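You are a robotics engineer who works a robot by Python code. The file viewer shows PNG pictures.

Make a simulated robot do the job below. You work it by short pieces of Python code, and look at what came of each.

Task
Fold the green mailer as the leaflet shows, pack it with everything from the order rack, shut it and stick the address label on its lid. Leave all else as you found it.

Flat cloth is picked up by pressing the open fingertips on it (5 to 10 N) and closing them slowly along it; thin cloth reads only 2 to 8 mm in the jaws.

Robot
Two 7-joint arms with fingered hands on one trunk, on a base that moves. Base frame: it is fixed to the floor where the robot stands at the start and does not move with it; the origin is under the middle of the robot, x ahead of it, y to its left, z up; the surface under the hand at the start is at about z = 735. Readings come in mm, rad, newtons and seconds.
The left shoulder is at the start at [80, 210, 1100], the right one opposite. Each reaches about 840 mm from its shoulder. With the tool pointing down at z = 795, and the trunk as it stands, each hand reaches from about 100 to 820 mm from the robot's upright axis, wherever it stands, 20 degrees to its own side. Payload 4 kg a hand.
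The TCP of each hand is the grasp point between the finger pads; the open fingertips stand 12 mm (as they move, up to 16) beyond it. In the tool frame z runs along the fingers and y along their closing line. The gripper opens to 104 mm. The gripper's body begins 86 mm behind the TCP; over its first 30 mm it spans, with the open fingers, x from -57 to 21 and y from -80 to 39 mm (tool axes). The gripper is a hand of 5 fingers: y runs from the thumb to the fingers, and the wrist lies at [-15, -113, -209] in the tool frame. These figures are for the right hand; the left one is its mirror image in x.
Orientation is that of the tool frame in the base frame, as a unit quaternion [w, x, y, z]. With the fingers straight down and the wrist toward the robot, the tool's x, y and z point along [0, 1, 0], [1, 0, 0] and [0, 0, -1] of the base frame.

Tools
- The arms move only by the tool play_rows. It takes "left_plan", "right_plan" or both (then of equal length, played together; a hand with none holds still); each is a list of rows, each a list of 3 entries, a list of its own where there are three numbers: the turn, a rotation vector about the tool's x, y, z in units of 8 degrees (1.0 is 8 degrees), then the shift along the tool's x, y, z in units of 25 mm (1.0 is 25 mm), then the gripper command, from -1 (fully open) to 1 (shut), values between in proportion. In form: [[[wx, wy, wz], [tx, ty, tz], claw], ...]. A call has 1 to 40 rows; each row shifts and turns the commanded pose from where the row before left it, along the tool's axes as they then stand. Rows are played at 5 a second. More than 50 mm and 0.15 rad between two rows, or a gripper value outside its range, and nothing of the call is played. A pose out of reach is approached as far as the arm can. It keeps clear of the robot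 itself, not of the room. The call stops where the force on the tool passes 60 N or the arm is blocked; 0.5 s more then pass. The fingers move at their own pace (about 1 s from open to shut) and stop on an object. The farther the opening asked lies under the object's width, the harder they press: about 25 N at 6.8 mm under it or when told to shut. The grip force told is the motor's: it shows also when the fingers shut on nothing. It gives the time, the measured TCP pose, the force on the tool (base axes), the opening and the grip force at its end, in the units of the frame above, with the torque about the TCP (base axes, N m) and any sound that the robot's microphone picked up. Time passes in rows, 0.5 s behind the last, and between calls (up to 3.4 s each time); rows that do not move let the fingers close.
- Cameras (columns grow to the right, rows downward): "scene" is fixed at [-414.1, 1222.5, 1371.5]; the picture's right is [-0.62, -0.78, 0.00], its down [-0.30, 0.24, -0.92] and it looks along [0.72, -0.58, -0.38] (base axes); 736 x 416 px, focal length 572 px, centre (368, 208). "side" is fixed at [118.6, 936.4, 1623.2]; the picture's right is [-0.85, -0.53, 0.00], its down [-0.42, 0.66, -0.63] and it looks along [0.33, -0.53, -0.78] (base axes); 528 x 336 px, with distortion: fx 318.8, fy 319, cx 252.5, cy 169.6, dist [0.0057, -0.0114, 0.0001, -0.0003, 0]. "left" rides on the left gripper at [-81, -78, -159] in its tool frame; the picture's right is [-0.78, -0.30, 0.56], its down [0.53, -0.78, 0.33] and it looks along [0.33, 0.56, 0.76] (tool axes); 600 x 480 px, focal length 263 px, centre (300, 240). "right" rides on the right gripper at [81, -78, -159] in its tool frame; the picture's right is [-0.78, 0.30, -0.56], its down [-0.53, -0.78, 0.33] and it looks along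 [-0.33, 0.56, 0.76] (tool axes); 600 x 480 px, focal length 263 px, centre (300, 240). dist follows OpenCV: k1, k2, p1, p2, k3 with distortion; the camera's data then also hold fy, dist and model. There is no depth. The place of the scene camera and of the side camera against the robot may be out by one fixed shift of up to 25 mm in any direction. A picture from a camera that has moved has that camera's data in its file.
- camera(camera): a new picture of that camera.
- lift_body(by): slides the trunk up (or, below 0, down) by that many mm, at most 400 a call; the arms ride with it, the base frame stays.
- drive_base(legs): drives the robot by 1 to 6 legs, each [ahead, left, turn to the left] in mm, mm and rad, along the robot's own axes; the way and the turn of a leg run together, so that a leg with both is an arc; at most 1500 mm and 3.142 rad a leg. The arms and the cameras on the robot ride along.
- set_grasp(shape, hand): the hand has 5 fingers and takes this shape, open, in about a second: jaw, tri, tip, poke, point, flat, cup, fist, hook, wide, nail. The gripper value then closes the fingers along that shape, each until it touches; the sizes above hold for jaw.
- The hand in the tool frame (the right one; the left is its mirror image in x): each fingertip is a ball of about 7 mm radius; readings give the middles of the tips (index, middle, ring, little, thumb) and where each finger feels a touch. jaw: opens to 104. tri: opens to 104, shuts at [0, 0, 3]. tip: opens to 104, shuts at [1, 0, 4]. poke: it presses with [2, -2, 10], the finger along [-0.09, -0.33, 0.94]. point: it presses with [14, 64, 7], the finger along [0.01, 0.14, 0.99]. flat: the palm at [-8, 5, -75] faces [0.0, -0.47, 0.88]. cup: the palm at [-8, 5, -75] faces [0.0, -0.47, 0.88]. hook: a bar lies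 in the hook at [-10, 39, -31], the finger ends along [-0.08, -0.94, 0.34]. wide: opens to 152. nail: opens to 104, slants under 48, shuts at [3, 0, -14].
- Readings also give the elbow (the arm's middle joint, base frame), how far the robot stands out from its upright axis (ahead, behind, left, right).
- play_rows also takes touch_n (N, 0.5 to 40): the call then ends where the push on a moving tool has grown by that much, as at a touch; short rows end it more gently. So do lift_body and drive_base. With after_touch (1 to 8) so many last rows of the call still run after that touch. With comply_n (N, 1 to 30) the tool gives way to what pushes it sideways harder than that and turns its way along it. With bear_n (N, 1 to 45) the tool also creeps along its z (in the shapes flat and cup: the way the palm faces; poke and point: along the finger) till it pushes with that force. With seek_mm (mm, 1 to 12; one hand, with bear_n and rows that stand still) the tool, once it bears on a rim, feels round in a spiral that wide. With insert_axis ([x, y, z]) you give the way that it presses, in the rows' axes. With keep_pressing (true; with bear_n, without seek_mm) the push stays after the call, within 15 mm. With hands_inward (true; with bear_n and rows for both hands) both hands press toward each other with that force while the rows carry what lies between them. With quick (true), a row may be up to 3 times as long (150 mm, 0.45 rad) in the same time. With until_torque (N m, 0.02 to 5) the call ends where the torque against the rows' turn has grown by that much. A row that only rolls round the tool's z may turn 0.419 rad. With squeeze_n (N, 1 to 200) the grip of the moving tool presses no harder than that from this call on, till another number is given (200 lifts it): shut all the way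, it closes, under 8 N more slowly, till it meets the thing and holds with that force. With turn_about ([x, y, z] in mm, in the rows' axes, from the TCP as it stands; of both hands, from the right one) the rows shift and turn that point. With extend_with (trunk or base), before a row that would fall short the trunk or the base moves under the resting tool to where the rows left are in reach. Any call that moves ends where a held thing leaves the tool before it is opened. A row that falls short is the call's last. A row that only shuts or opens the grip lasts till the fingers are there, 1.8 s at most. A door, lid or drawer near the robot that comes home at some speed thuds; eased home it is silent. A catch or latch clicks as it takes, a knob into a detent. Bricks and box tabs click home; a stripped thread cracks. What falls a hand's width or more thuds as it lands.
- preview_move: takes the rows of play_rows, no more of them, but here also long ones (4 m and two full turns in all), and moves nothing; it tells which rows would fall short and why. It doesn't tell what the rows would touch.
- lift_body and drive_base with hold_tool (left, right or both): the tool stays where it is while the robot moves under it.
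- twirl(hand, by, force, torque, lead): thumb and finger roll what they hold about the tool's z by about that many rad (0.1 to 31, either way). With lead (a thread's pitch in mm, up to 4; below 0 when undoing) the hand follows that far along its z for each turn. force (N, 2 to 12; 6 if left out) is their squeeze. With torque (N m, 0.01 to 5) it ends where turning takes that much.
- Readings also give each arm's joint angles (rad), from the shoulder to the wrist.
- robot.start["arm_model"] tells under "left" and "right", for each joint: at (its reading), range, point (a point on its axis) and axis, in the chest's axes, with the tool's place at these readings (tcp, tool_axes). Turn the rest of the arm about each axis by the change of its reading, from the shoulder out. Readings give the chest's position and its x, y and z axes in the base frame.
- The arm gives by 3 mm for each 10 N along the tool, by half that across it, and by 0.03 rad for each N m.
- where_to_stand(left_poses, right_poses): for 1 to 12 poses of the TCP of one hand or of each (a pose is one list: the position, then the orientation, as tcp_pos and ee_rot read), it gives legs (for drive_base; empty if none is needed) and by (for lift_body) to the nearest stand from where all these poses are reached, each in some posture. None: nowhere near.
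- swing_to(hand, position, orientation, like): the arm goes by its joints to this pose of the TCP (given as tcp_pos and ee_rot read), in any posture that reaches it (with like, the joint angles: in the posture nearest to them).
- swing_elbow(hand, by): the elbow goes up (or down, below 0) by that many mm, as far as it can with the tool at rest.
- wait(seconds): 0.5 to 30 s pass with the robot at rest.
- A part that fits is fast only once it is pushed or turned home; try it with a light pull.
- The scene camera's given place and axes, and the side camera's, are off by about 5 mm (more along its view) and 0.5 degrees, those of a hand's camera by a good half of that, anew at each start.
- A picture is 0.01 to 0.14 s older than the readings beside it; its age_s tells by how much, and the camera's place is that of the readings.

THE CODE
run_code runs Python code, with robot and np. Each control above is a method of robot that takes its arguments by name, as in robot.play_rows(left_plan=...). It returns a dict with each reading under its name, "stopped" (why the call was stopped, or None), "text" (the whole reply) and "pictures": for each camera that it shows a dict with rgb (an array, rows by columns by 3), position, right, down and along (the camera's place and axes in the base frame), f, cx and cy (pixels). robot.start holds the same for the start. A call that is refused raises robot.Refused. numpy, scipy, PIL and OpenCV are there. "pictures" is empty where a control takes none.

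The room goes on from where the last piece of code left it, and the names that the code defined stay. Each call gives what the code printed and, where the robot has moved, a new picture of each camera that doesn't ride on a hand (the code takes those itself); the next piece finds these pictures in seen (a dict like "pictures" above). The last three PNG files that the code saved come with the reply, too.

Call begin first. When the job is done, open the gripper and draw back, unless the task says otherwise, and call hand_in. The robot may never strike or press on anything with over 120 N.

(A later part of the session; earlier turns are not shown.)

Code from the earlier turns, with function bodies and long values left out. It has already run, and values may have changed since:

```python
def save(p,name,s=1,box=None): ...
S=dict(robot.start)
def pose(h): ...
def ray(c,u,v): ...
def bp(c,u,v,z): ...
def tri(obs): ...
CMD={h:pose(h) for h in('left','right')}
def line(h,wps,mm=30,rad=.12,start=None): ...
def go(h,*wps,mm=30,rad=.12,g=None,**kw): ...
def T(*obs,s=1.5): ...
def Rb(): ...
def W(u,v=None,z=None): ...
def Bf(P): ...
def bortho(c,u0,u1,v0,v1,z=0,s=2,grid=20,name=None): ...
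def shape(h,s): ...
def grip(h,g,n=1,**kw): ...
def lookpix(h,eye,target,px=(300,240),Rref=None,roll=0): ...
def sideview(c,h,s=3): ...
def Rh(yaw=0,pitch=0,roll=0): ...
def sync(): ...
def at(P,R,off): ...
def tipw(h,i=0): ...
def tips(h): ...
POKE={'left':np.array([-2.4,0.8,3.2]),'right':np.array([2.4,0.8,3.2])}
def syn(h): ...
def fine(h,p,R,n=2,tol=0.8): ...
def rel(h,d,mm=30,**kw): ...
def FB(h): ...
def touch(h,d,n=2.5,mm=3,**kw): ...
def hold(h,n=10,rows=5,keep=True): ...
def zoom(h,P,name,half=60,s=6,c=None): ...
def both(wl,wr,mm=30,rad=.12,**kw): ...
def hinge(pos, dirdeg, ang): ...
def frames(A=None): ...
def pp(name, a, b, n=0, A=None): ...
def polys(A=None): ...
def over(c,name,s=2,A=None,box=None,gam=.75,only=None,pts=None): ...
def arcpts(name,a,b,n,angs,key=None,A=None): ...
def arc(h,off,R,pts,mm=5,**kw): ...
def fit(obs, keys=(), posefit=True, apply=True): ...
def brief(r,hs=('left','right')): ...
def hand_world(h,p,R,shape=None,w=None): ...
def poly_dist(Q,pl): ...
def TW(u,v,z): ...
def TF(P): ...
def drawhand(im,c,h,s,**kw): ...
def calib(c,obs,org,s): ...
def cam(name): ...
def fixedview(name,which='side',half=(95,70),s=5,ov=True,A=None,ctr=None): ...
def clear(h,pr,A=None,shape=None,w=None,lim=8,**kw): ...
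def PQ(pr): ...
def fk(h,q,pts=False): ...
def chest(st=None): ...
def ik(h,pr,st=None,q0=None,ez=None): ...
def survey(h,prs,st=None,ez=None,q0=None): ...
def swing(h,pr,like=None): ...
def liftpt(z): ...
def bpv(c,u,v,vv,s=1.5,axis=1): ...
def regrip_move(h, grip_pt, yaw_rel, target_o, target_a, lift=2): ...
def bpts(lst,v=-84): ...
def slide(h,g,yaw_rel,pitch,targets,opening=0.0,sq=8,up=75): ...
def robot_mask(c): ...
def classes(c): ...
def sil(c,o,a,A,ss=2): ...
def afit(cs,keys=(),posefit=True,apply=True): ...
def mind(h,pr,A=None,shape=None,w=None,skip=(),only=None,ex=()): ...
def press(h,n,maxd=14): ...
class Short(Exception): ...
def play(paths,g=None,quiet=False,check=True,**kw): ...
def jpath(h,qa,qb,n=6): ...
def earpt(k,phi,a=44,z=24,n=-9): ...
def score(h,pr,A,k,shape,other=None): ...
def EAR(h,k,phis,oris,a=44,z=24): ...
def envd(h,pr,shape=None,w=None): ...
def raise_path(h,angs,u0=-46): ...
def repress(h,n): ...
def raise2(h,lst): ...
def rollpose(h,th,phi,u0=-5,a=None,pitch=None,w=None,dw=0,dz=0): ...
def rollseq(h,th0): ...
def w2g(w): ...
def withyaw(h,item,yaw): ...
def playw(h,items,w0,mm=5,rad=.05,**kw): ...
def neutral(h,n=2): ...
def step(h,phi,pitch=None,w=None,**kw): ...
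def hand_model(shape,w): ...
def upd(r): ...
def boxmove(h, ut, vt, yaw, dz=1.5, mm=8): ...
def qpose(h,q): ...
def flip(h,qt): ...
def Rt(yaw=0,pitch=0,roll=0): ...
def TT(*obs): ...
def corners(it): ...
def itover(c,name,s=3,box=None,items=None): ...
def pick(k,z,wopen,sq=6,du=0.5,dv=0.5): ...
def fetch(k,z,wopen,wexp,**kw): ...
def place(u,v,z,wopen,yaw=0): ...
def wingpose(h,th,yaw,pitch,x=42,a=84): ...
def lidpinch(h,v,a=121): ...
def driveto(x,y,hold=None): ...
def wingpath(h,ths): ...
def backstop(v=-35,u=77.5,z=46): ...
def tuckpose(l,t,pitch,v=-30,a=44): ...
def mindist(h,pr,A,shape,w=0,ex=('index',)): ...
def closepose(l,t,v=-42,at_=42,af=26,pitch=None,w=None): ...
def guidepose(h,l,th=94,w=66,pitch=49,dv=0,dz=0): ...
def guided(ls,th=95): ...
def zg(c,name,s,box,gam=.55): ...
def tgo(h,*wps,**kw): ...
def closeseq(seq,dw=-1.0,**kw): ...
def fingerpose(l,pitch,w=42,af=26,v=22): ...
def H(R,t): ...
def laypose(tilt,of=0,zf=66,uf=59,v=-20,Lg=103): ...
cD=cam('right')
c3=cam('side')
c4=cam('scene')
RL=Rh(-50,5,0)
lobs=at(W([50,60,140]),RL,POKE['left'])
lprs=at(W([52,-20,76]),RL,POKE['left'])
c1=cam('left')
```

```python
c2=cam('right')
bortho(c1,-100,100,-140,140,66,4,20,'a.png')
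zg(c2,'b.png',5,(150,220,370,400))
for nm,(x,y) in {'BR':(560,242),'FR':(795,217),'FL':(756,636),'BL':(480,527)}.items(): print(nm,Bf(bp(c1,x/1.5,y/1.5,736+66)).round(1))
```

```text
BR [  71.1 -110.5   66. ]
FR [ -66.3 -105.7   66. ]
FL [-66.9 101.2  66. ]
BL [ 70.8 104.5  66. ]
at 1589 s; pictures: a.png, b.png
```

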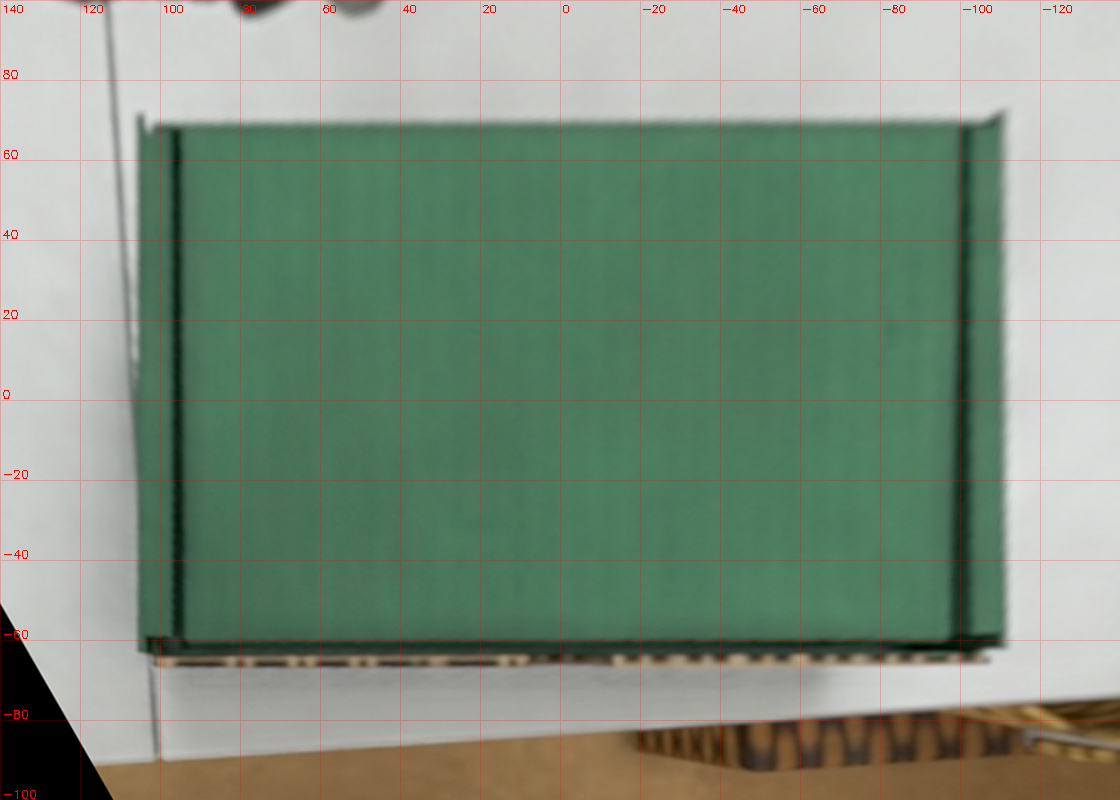

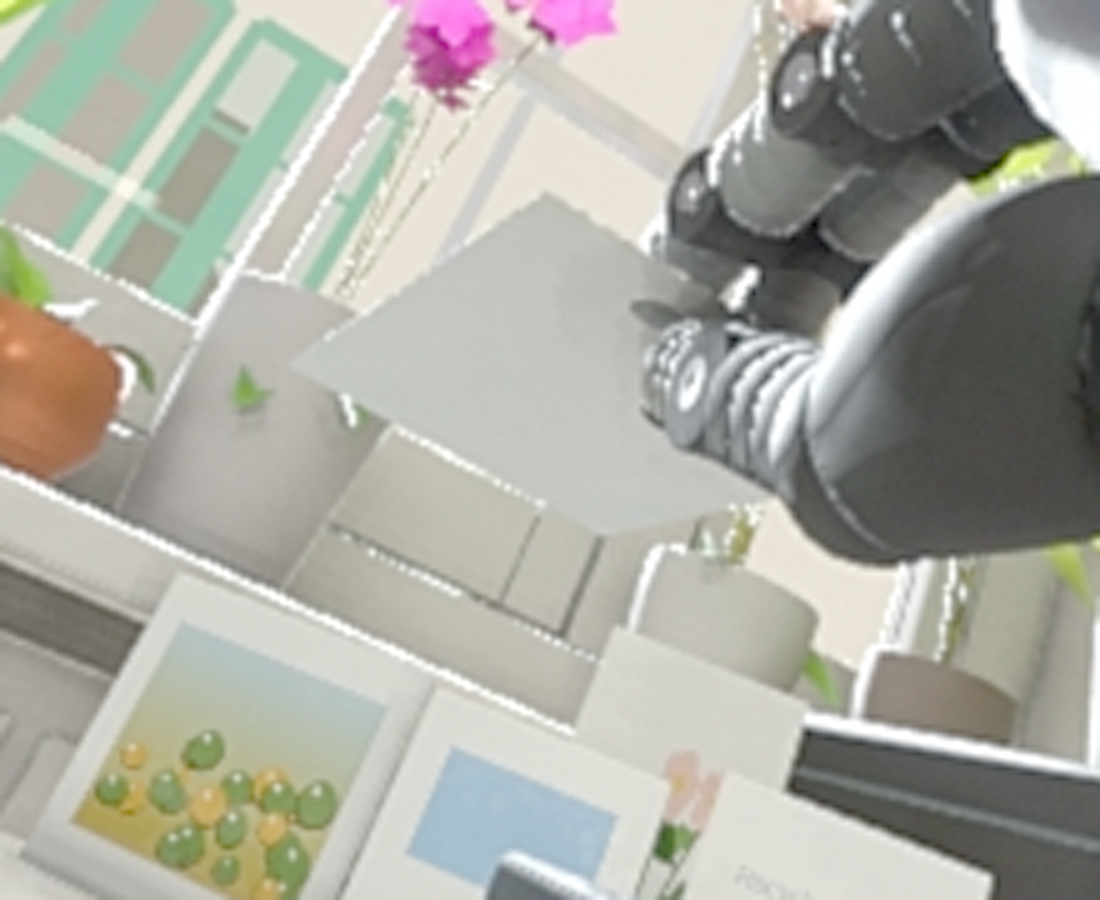

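```python
syn('right')
hv=laypose(14,zf=100,uf=60,v=-22.5)
Lo=(*pose('left'),'poke',None)
print(clear('right',hv,shape='tri',w=1,lim=30,other=Lo))
go('right',at(W([-30,-120,146]),Rh(0,82),[0,0,3]),hv,mm=15,rad=.05,quiet=True)
fine('right',*hv); tips('right'); print(S.get('right_touch'))
c1=cam('left'); c2=cam('right'); c3=cam('side')
zg(c1,'a.png',4,(330,20,600,330)); zg(c2,'b.png',5,(150,220,370,400))
```

```text
right tips B: [[-37.2, -13.7, 127.5], [-37.2, -31.0, 128.9], [-106.5, -47.5, 138.8], [-110.7, -59.6, 138.0], [-40.9, -22.1, 119.0]] elbow [-97.0, 294.4, 872.7] q [1.292, -0.67, -0.881, 1.705, 2.225, -0.744, -2.731]
[[9.4, -0.8, 4.5], [-9.2, -1.1, 4.5], None, None, [-0.1, -2.7, 2.6]]
at 1593 s; pictures: scene, side, a.png, b.png
```

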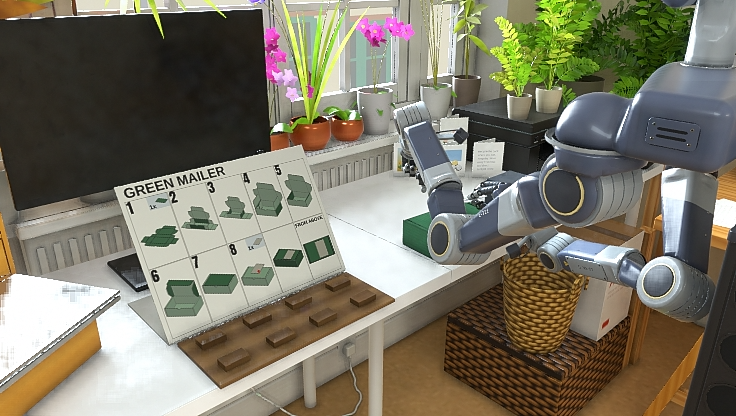

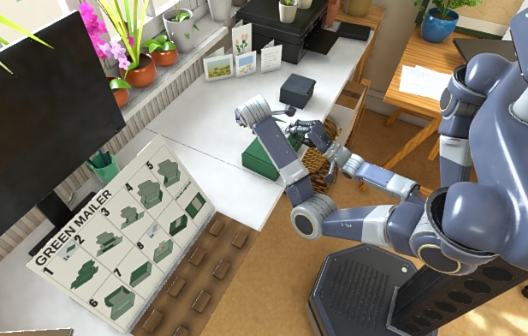

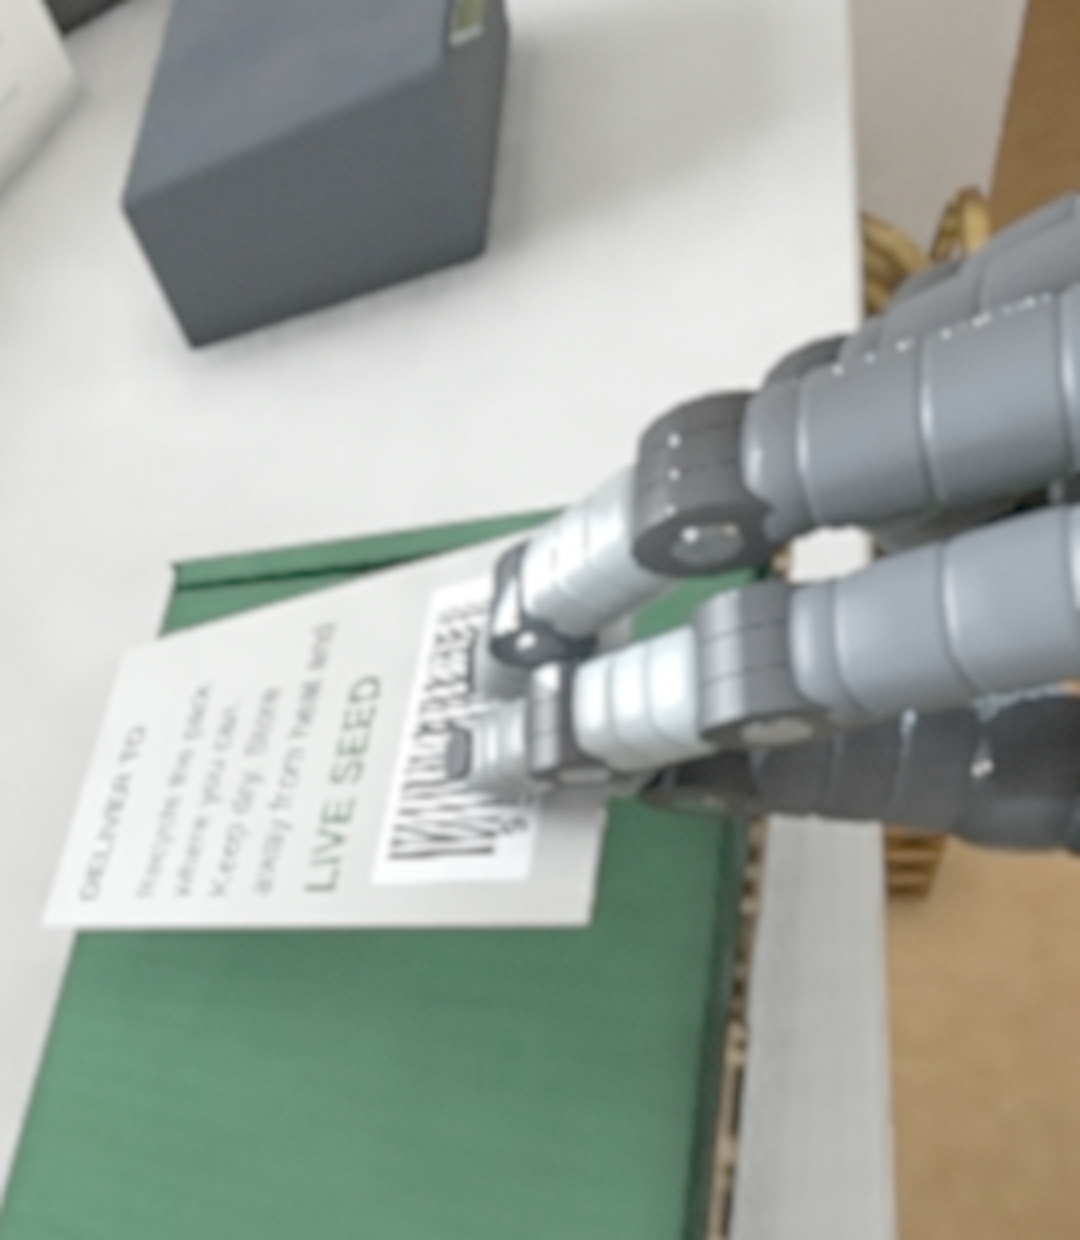

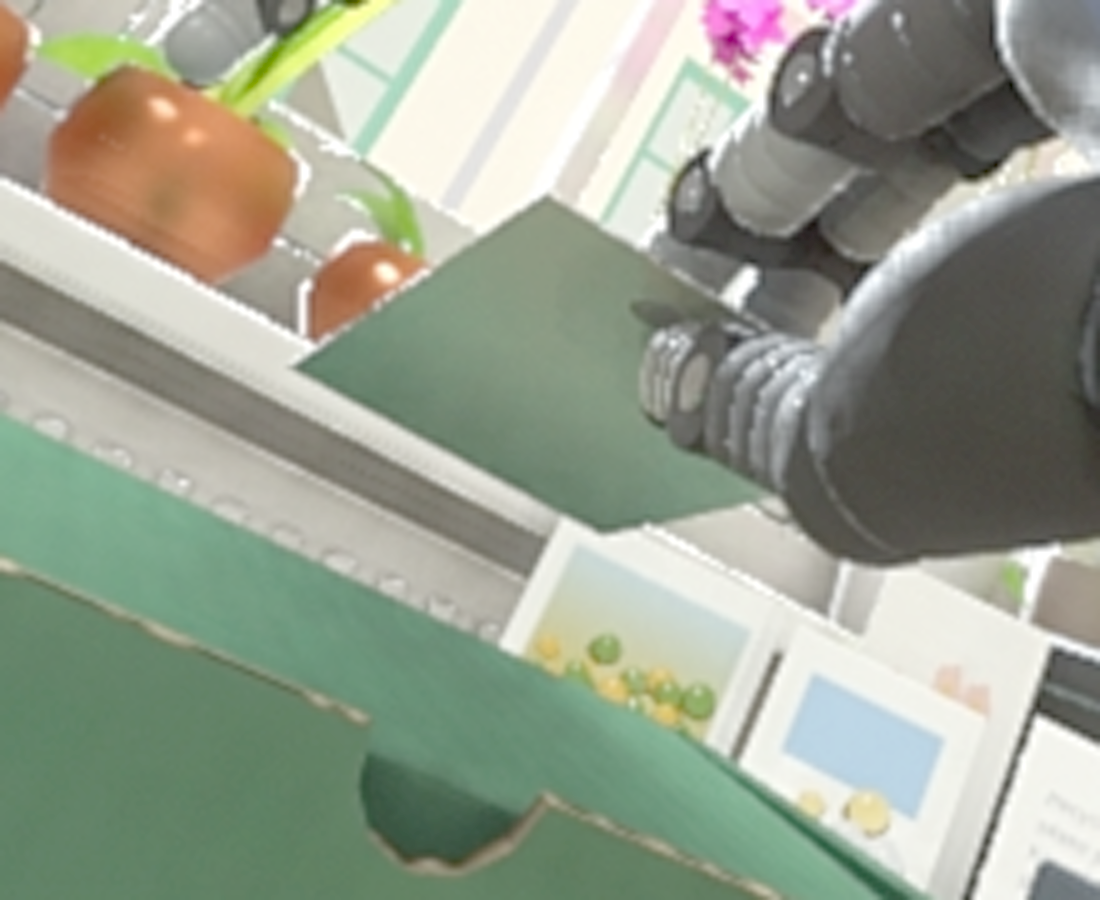

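```python
ob={'BL':((42,925),(295,367)),'BR':((125,648),(604,535)),'FL':((590,927),(546,195))}
LT={}
p,R=pose('right')
for k,(a,b) in ob.items():
    P,e=tri([(c1,330+a[0]/4,20+a[1]/4),(c2,150+b[0]/5,220+b[1]/5)]); LT[k]=R.T@(P-p); print(k,Bf(P).round(1),e,'tool',LT[k].round(1))
print(np.linalg.norm(LT['BL']-LT['BR']),np.linalg.norm(LT['BL']-LT['FL']))
```

```text
BL [60.3 13.7 97.7] [[0.3, -1.0], [-1.0, -0.3]] tool [ 36.4  -1.8 105.8]
BR [ 60.5 -62.2  96.3] [[0.3, -0.8], [-0.8, -0.1]] tool [-39.5  -2.8 106.5]
FL [-48.8  15.1 127.8] [[0.7, -1.4], [-1.3, -0.3]] tool [37.4  0.1 -7.4]
75.90876665373969 113.21814222490737
at 1593 s; pictures: none, as the robot has not moved
```

```python
def lay(zf,tilt=17): return laypose(tilt,zf=zf,uf=59.6,v=-21)
print(clear('right',lay(70),shape='tri',w=12,lim=20))
go('right',lay(78),mm=5,quiet=True); fine('right',*lay(78))
def labc():
    p,R=pose('right'); return {k:Bf(p+R@v).round(1).tolist() for k,v in LT.items()}
print(labc())
r=go('right',lay(71),mm=2,touch_n=2,quiet=True); print(r['stopped']); syn('right'); print(labc(),FB('right'))
c1=cam('left'); c2=cam('right')
zg(c1,'a.png',4,(330,60,600,350)); zg(c2,'b.png',5,(150,220,370,400))
bortho(c1,-100,100,-140,140,67,4,20,'c.png');
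```

```text
f/thumb:6 l/thumb:7 t/thumb:7
{'BL': [58.4, 14.0, 75.3], 'BR': [58.6, -61.9, 74.5], 'FL': [-49.1, 15.5, 110.7]}
None
{'BL': [58.0, 15.5, 69.6], 'BR': [58.2, -60.4, 68.2], 'FL': [-49.7, 16.6, 104.5]} [ 0.8 -0.2  0.5]
at 1597 s; pictures: scene, side, a.png, b.png, c.png
```

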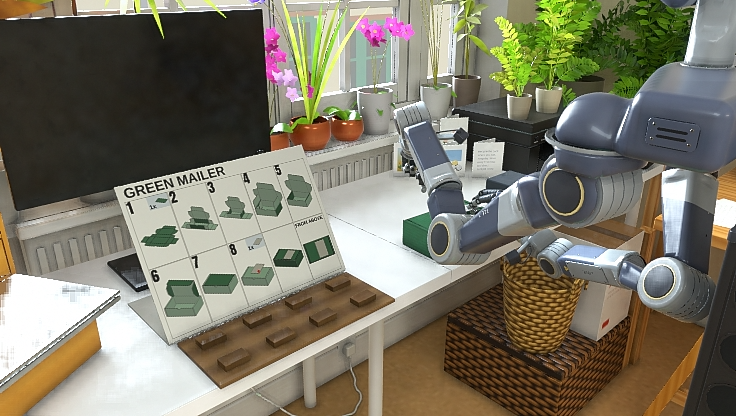

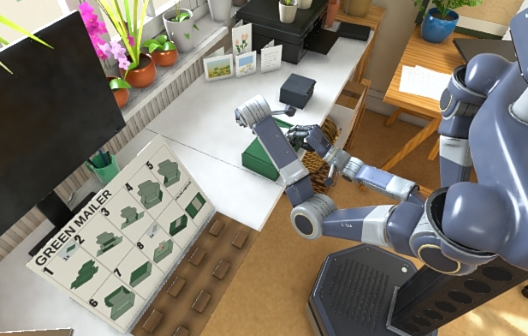

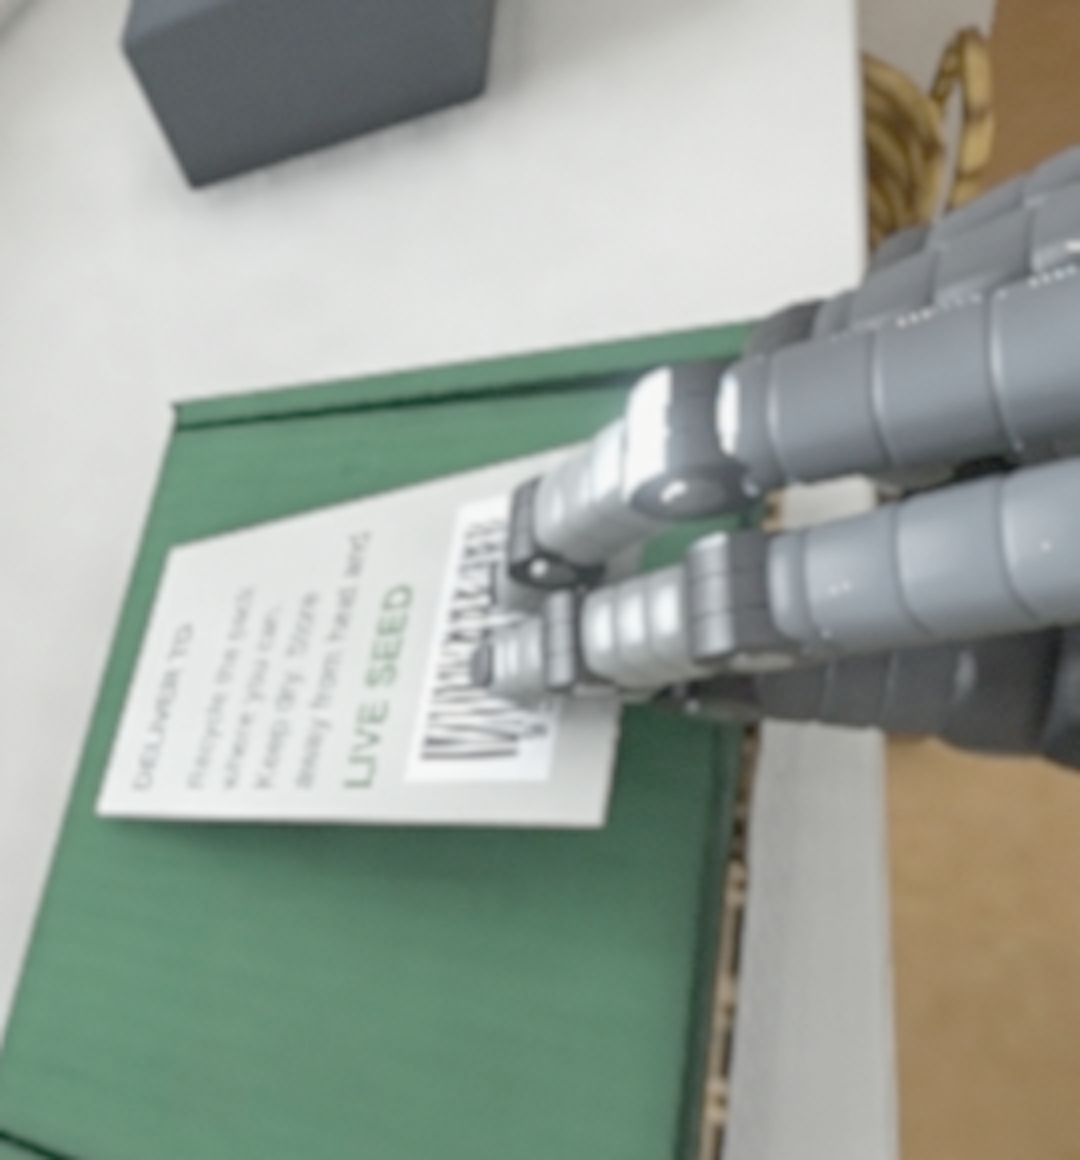

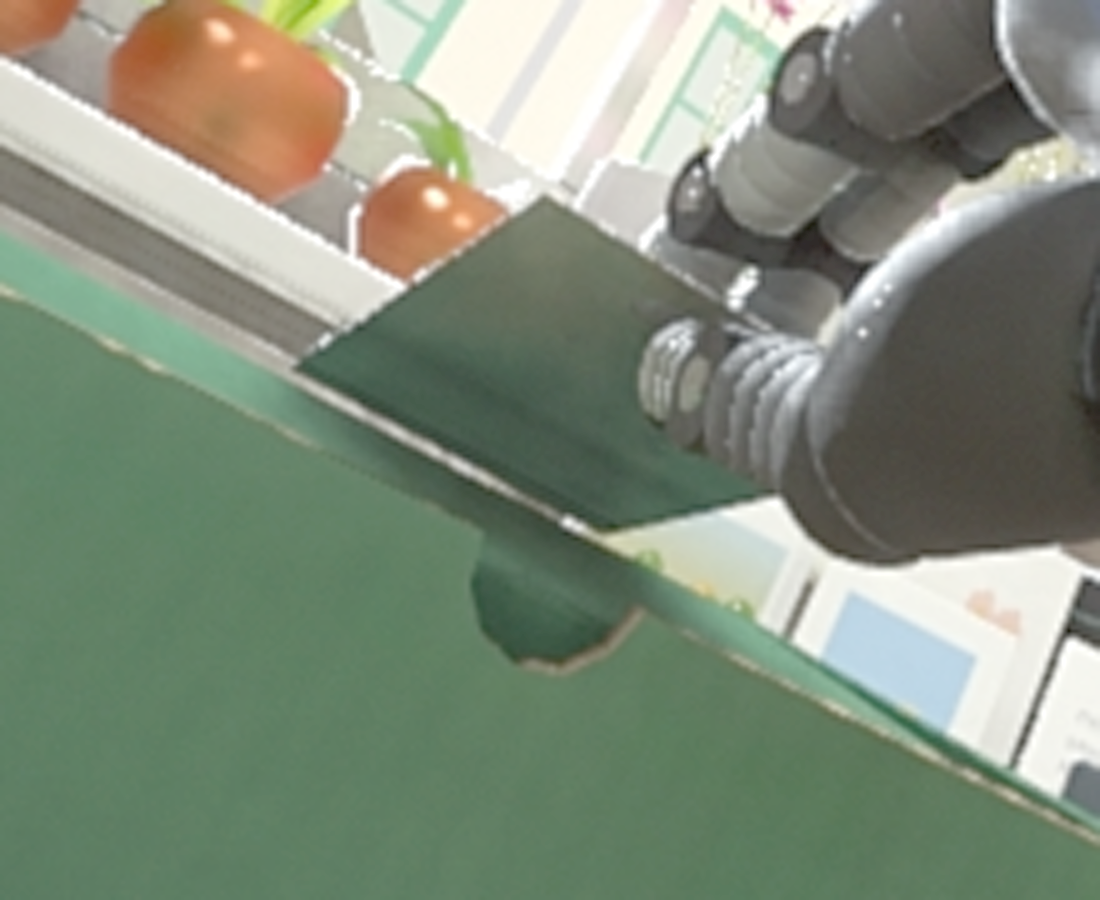

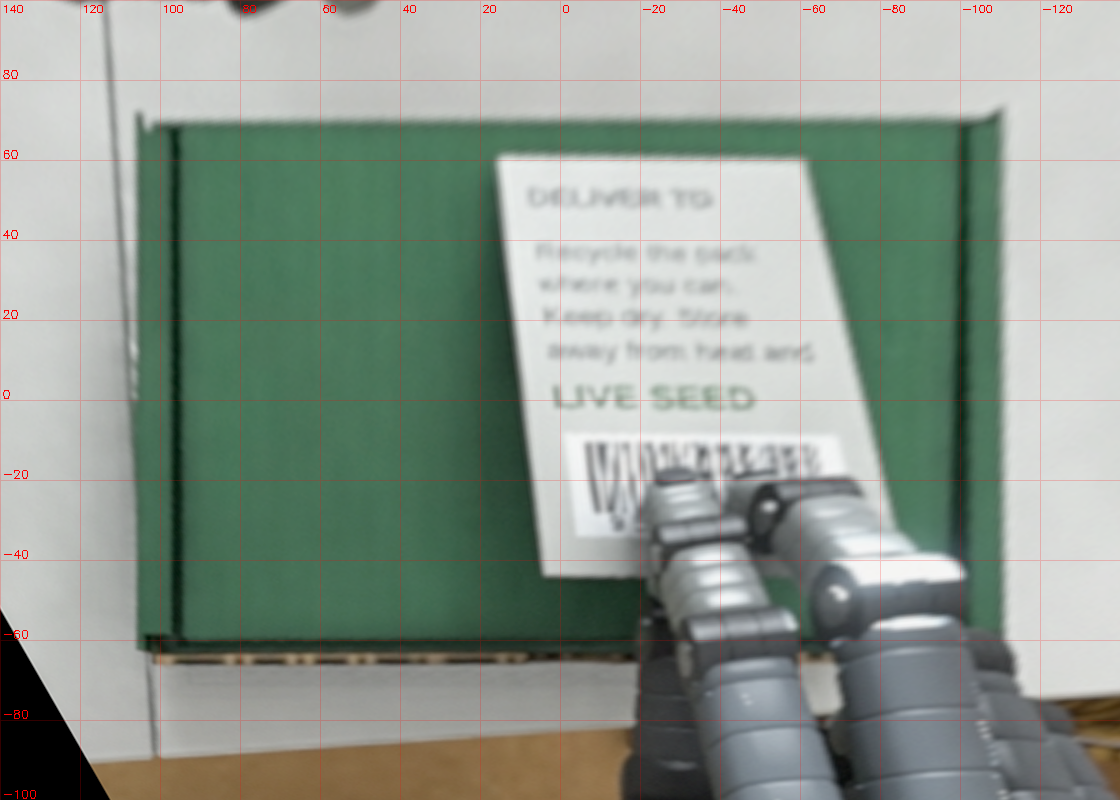

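```python
r=go('right',lay(68.3),mm=2,quiet=True); print(labc(),FB('right'))
syn('left')
lp=at(W([50.5,-22.5,92]),RL,POKE['left'])
Ro=(*pose('right'),'tri',12)
print([clear('left',q,shape='poke',lim=15,other=Ro) for q in line('left',[at(W([50.5,-15,115]),RL,POKE['left']),lp],20,.1)])
go('left',at(W([50.5,-15,115]),RL,POKE['left']),lp,mm=15,quiet=True); fine('left',*lp)
print(Bf(tipw('left')).round(1))
go('left',at(W([50.5,-22.5,84]),RL,POKE['left']),mm=4,quiet=True)
r=touch('left',[0,0,-12],n=1.5,mm=1.5); syn('left'); print(r['stopped'],Bf(tipw('left')).round(1),FB('left'),S.get('left_touch'),FB('right'))
c1=cam('left'); c2=cam('right')
save(c1,'a.png',2); zg(c2,'b.png',5,(150,200,370,400))
```

```text
{'BL': [59.4, 17.0, 66.8], 'BR': [60.0, -58.9, 65.6], 'FL': [-48.3, 17.7, 101.5]} [-0.3 -0.3  0.4]
['', '', '', '', '', '']
[ 49.3 -23.2  91.5]
t=1604 stop=stopped in row 8 (left hand): the force on the tool changed by as much | left F=[-0.1, 0.0, 0.7] w=0.0 ff=0.0
  | right_touch: [[8.2, -1.0, 4.4], [-8.9, -0.7, 4.0], -, -, [-0.6, -2.3, 2.9]]
  err left [-0.5 -1.3  4.8] [0.006 0.    0.001]
stopped in row 8 (left hand): the force on the tool changed by as much as was asked; the commanded pose now lies on the row's line, as far along as the tool got [ 48.1 -22.1  76.9] [-0.1  0.   0.7] None [ 0.1 -0.3  0.2]
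at 1604 s; pictures: scene, side, a.png, b.png
```

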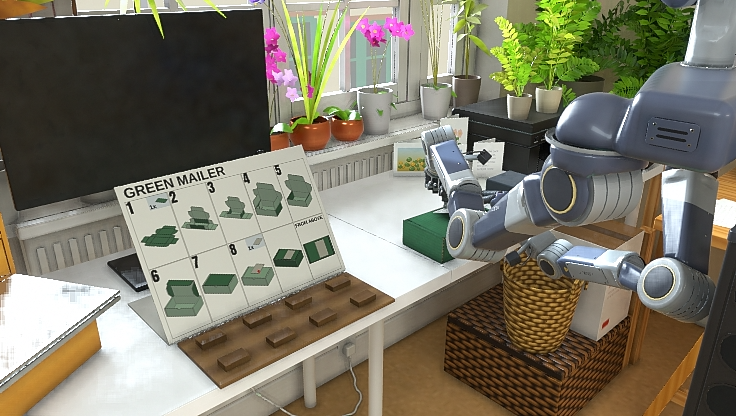

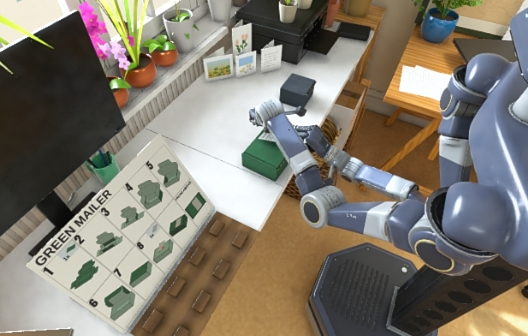

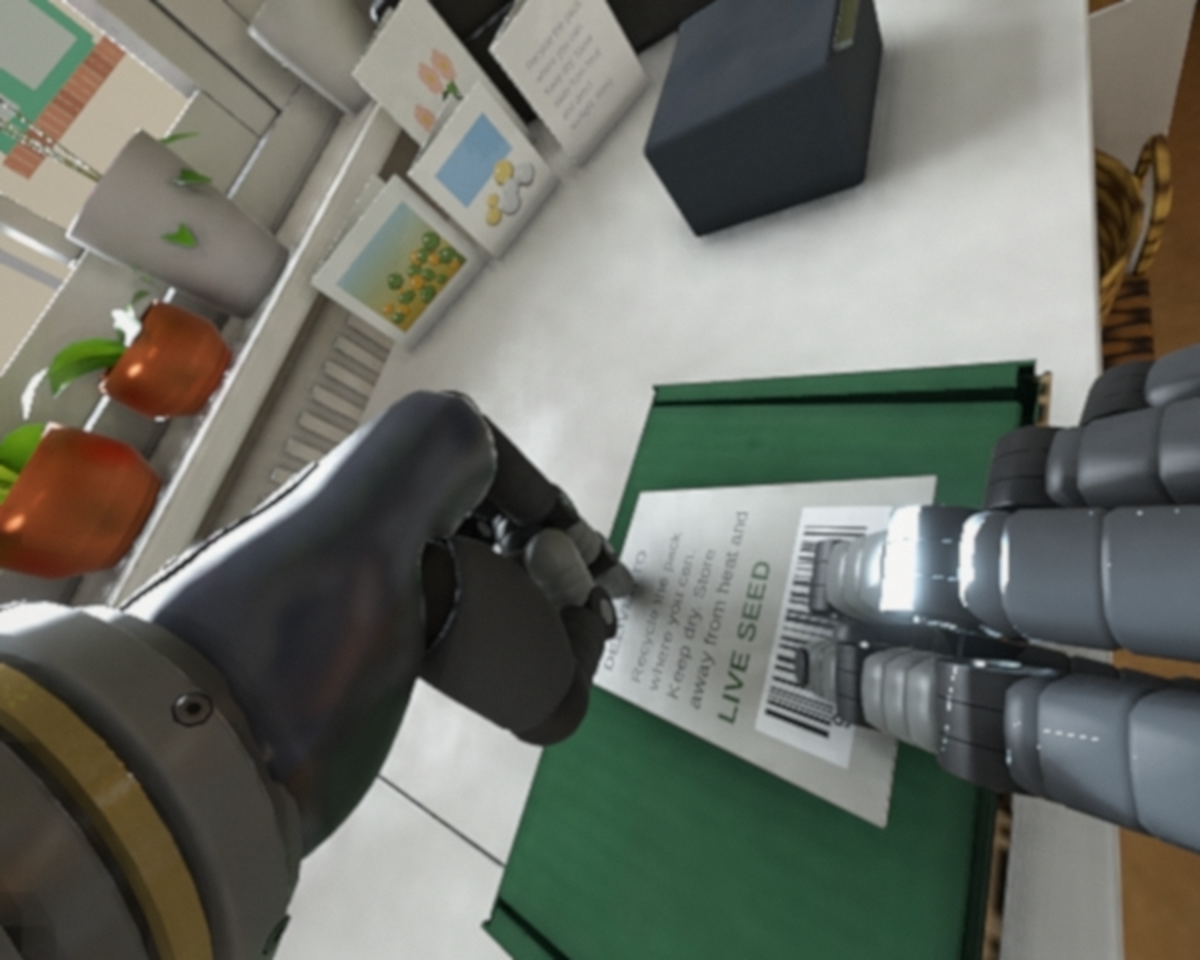

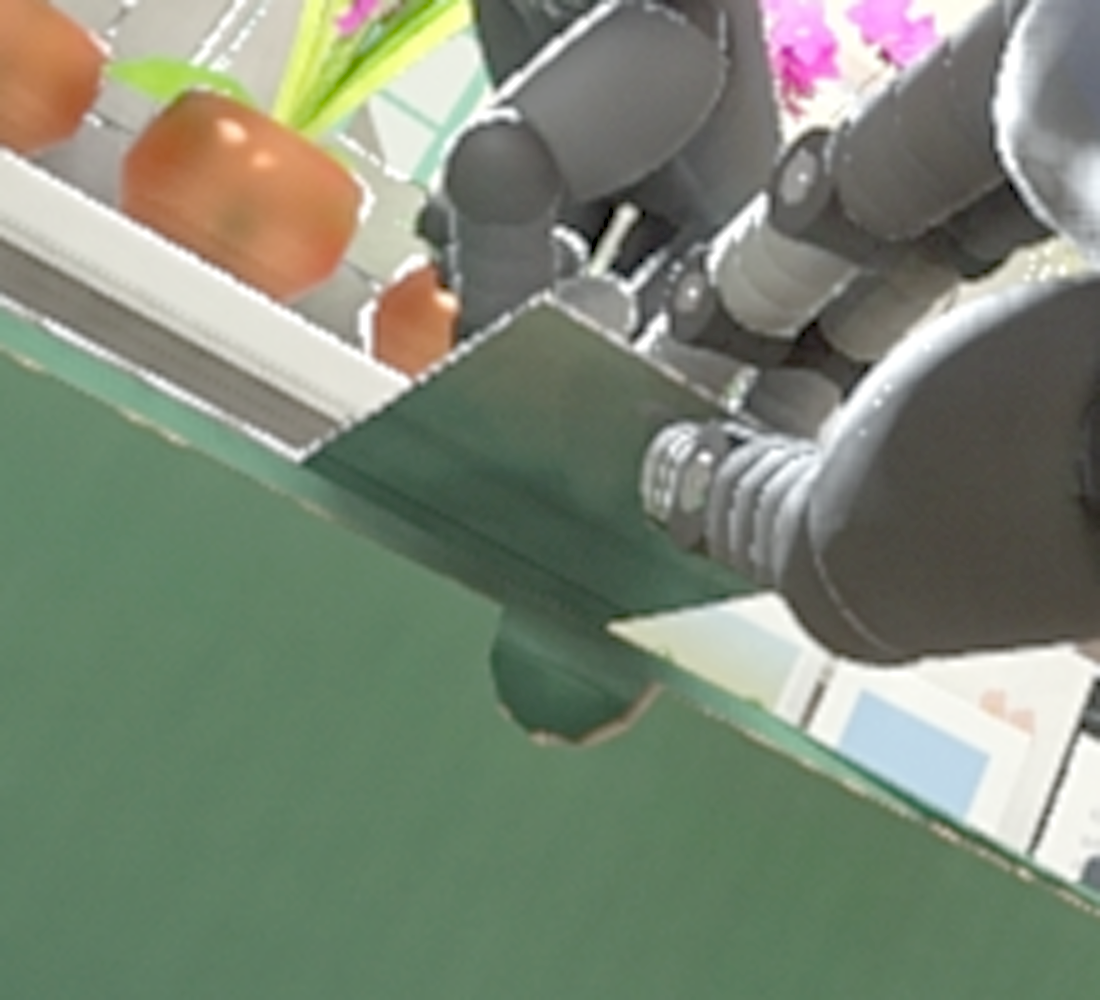

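```python
hold('left',n=2.5,rows=6,keep=True)
p0,R0_=CMD['right']
def offs(du,dz): return (p0+Rb()@np.array([du,0,dz]),R0_)
seq=[(-3,-1),(-7,-5),(-12,-9),(-20,-11)]
print([clear('right',offs(*s_),shape='tri',w=12,lim=20) for s_ in seq])
try: r=grip('right',w2g(12),2)
except Short as e: print('S',e)
print(S['right_width'],FB('left'),FB('right'),Bf(tipw('left')).round(1),Bf(tipw('right',4)).round(1))
c1=cam('left'); c2=cam('right')
save(c1,'a.png',2); zg(c2,'b.png',5,(150,200,370,400))
```

```text
!! left_still pressing with: 2.5
hold left [ 0.9 -0.   1.3] [ 50.4 -20.8  77.2] None
['f/thumb:3 t/thumb:5 l/thumb:5', 'f/thumb:0 l/thumb:2 t/thumb:2', 'f/thumb:-2 l/thumb:-0 t/thumb:-0', 'f/thumb:-2 t/thumb:-1 l/thumb:-1']
  !! left_still pressing with: 2.5
11.8 [0.5 0.7 1.5] [-0.  -0.2 -1.1] [ 50.6 -21.5  76.2] [-42.9 -19.5  84.1]
at 1608 s; pictures: scene, side, a.png, b.png
```

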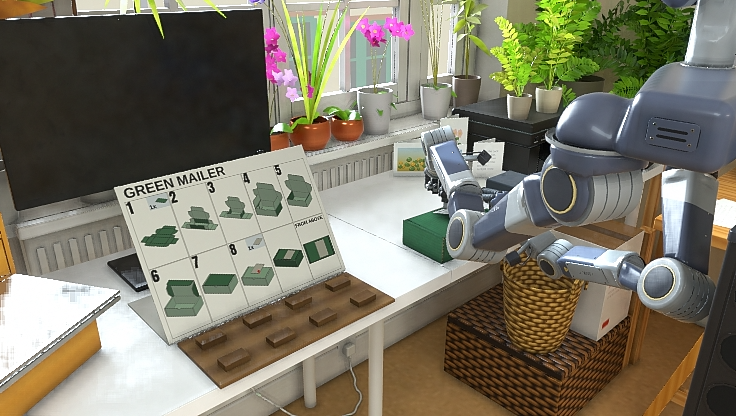

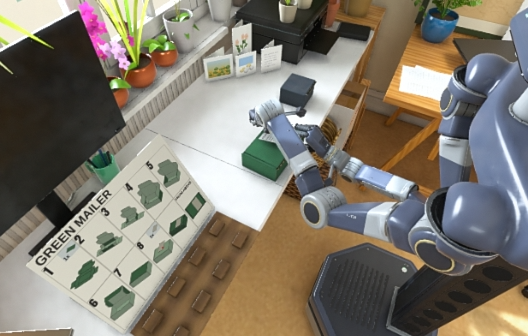

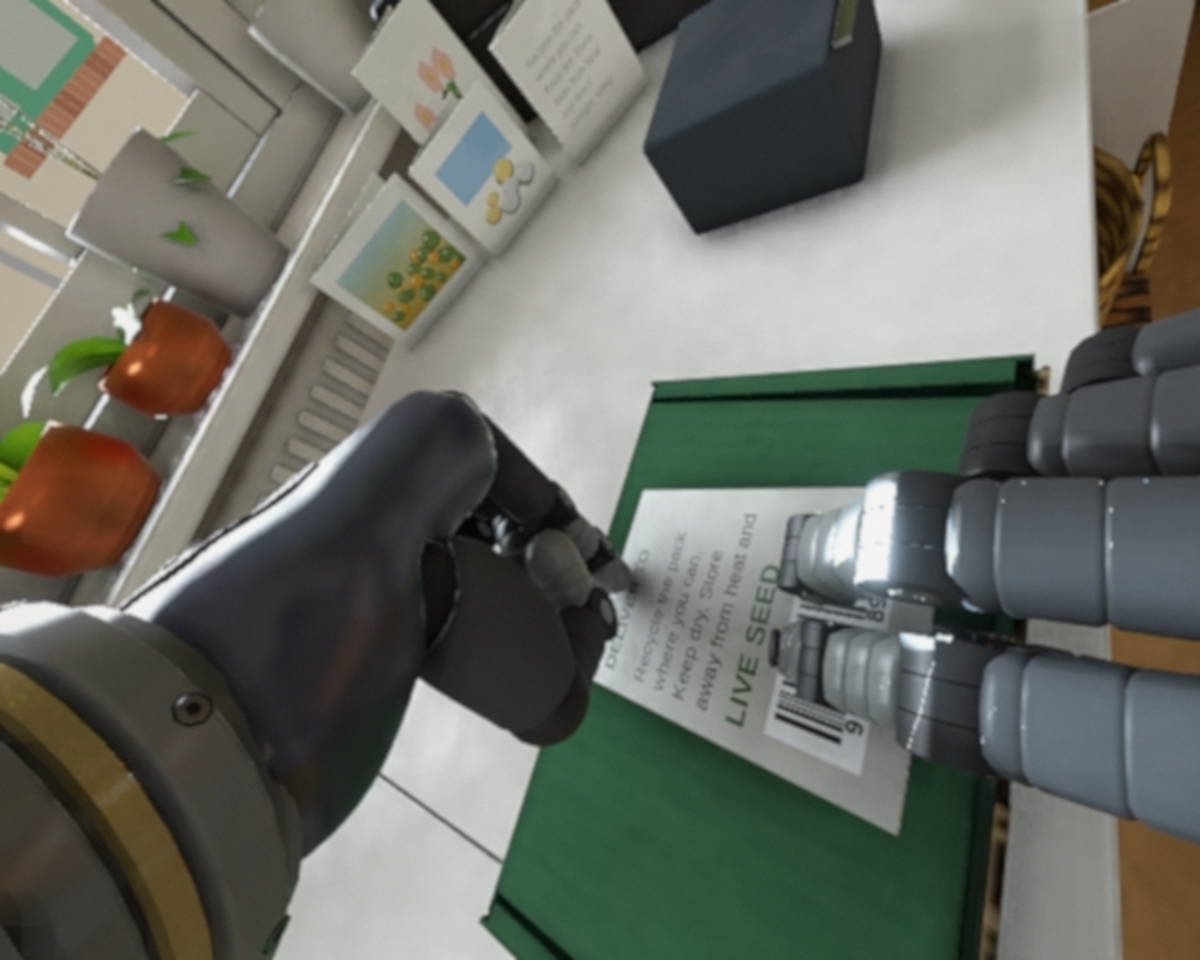

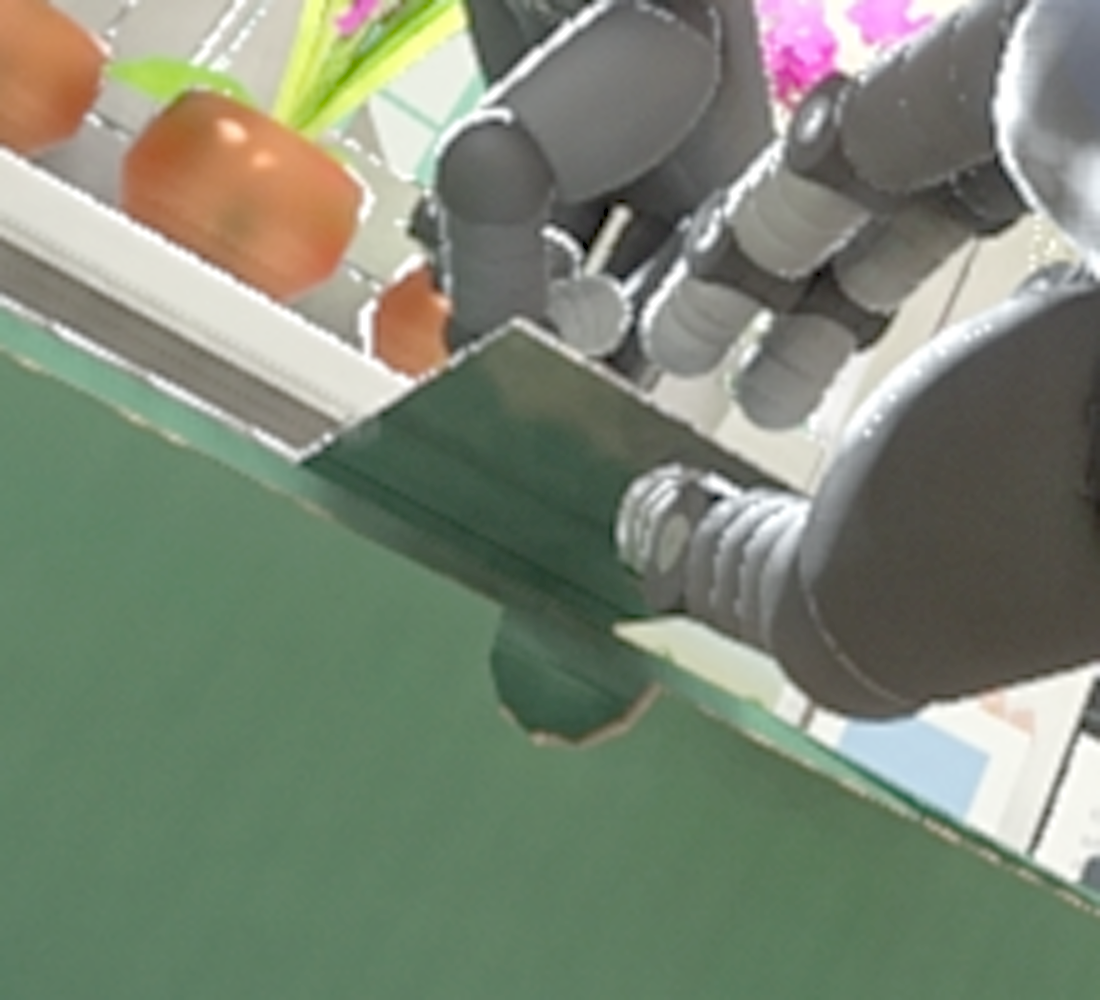

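```python
seq=[(-3,0),(-7,-1.5),(-11,-3),(-15,-4),(-19,-4.5),(-24,-5),(-40,-3)]
print([clear('right',offs(*s_),shape='tri',w=12,lim=20) for s_ in seq])
for s_ in seq:
    tgo('right',offs(*s_),mm=2 if s_[0]>-30 else 6,quiet=True)
    print(s_,FB('left'),FB('right'),Bf(tipw('left')).round(1),Bf(tipw('right',4)).round(1))
c1=cam('left'); c2=cam('right')
save(c1,'a.png',2); zg(c2,'b.png',5,(150,200,370,400)); bortho(c1,-100,100,-140,140,66,4,20,'c.png');
```

```text
['f/thumb:4 l/thumb:6 t/thumb:6', 'f/thumb:4 l/thumb:5 t/thumb:5', 'f/thumb:3 l/thumb:5 t/thumb:5', 'f/thumb:3 l/thumb:5 t/thumb:5', 'f/thumb:4 l/thumb:6 t/thumb:6', 'f/thumb:4 l/thumb:7 t/thumb:7', 'f/thumb:13 l/thumb:19 t/thumb:19']
  !! left_still pressing with: 2.5
(-3, 0) [-0.2  0.2  2.3] [-0.4  0.2  0.3] [ 49.4 -21.   75.2] [-45.3 -18.7  85.4]
  !! left_still pressing with: 2.5
(-7, -1.5) [1.7 0.8 2.8] [0.5 0.5 0.1] [ 50.3 -22.4  76. ] [-48.9 -21.   84.7]
  !! left_still pressing with: 2.5
(-11, -3) [0.5 0.6 2.6] [ 0.1 -0.2 -0.4] [ 49.4 -21.8  75.5] [-53.6 -19.7  81.5]
  !! left_still pressing with: 2.5
(-15, -4) [-1.  -0.2  1. ] [ 0.5 -0.5 -0.2] [ 46.6 -18.4  75.8] [-55.3 -21.   80.5]
  !! left_still pressing with: 2.5
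(-19, -4.5) [ 0.5 -0.2  0.1] [-0.4  0.1  0. ] [ 49.1 -18.5  73.1] [-61.3 -22.3  80.9]
  !! left_still pressing with: 2.5
(-24, -5) [-1.5  1.7  3.7] [0.6 0.1 0.1] [ 49.7 -21.2  74.7] [-67.  -20.1  80.9]
  !! left_still pressing with: 2.5
(-40, -3) [ 0.9 -0.4  3.4] [0.5 0.7 0. ] [ 52.3 -22.2  75.6] [-81.2 -20.4  81.6]
at 1615 s; pictures: scene, side, a.png, b.png, c.png
```

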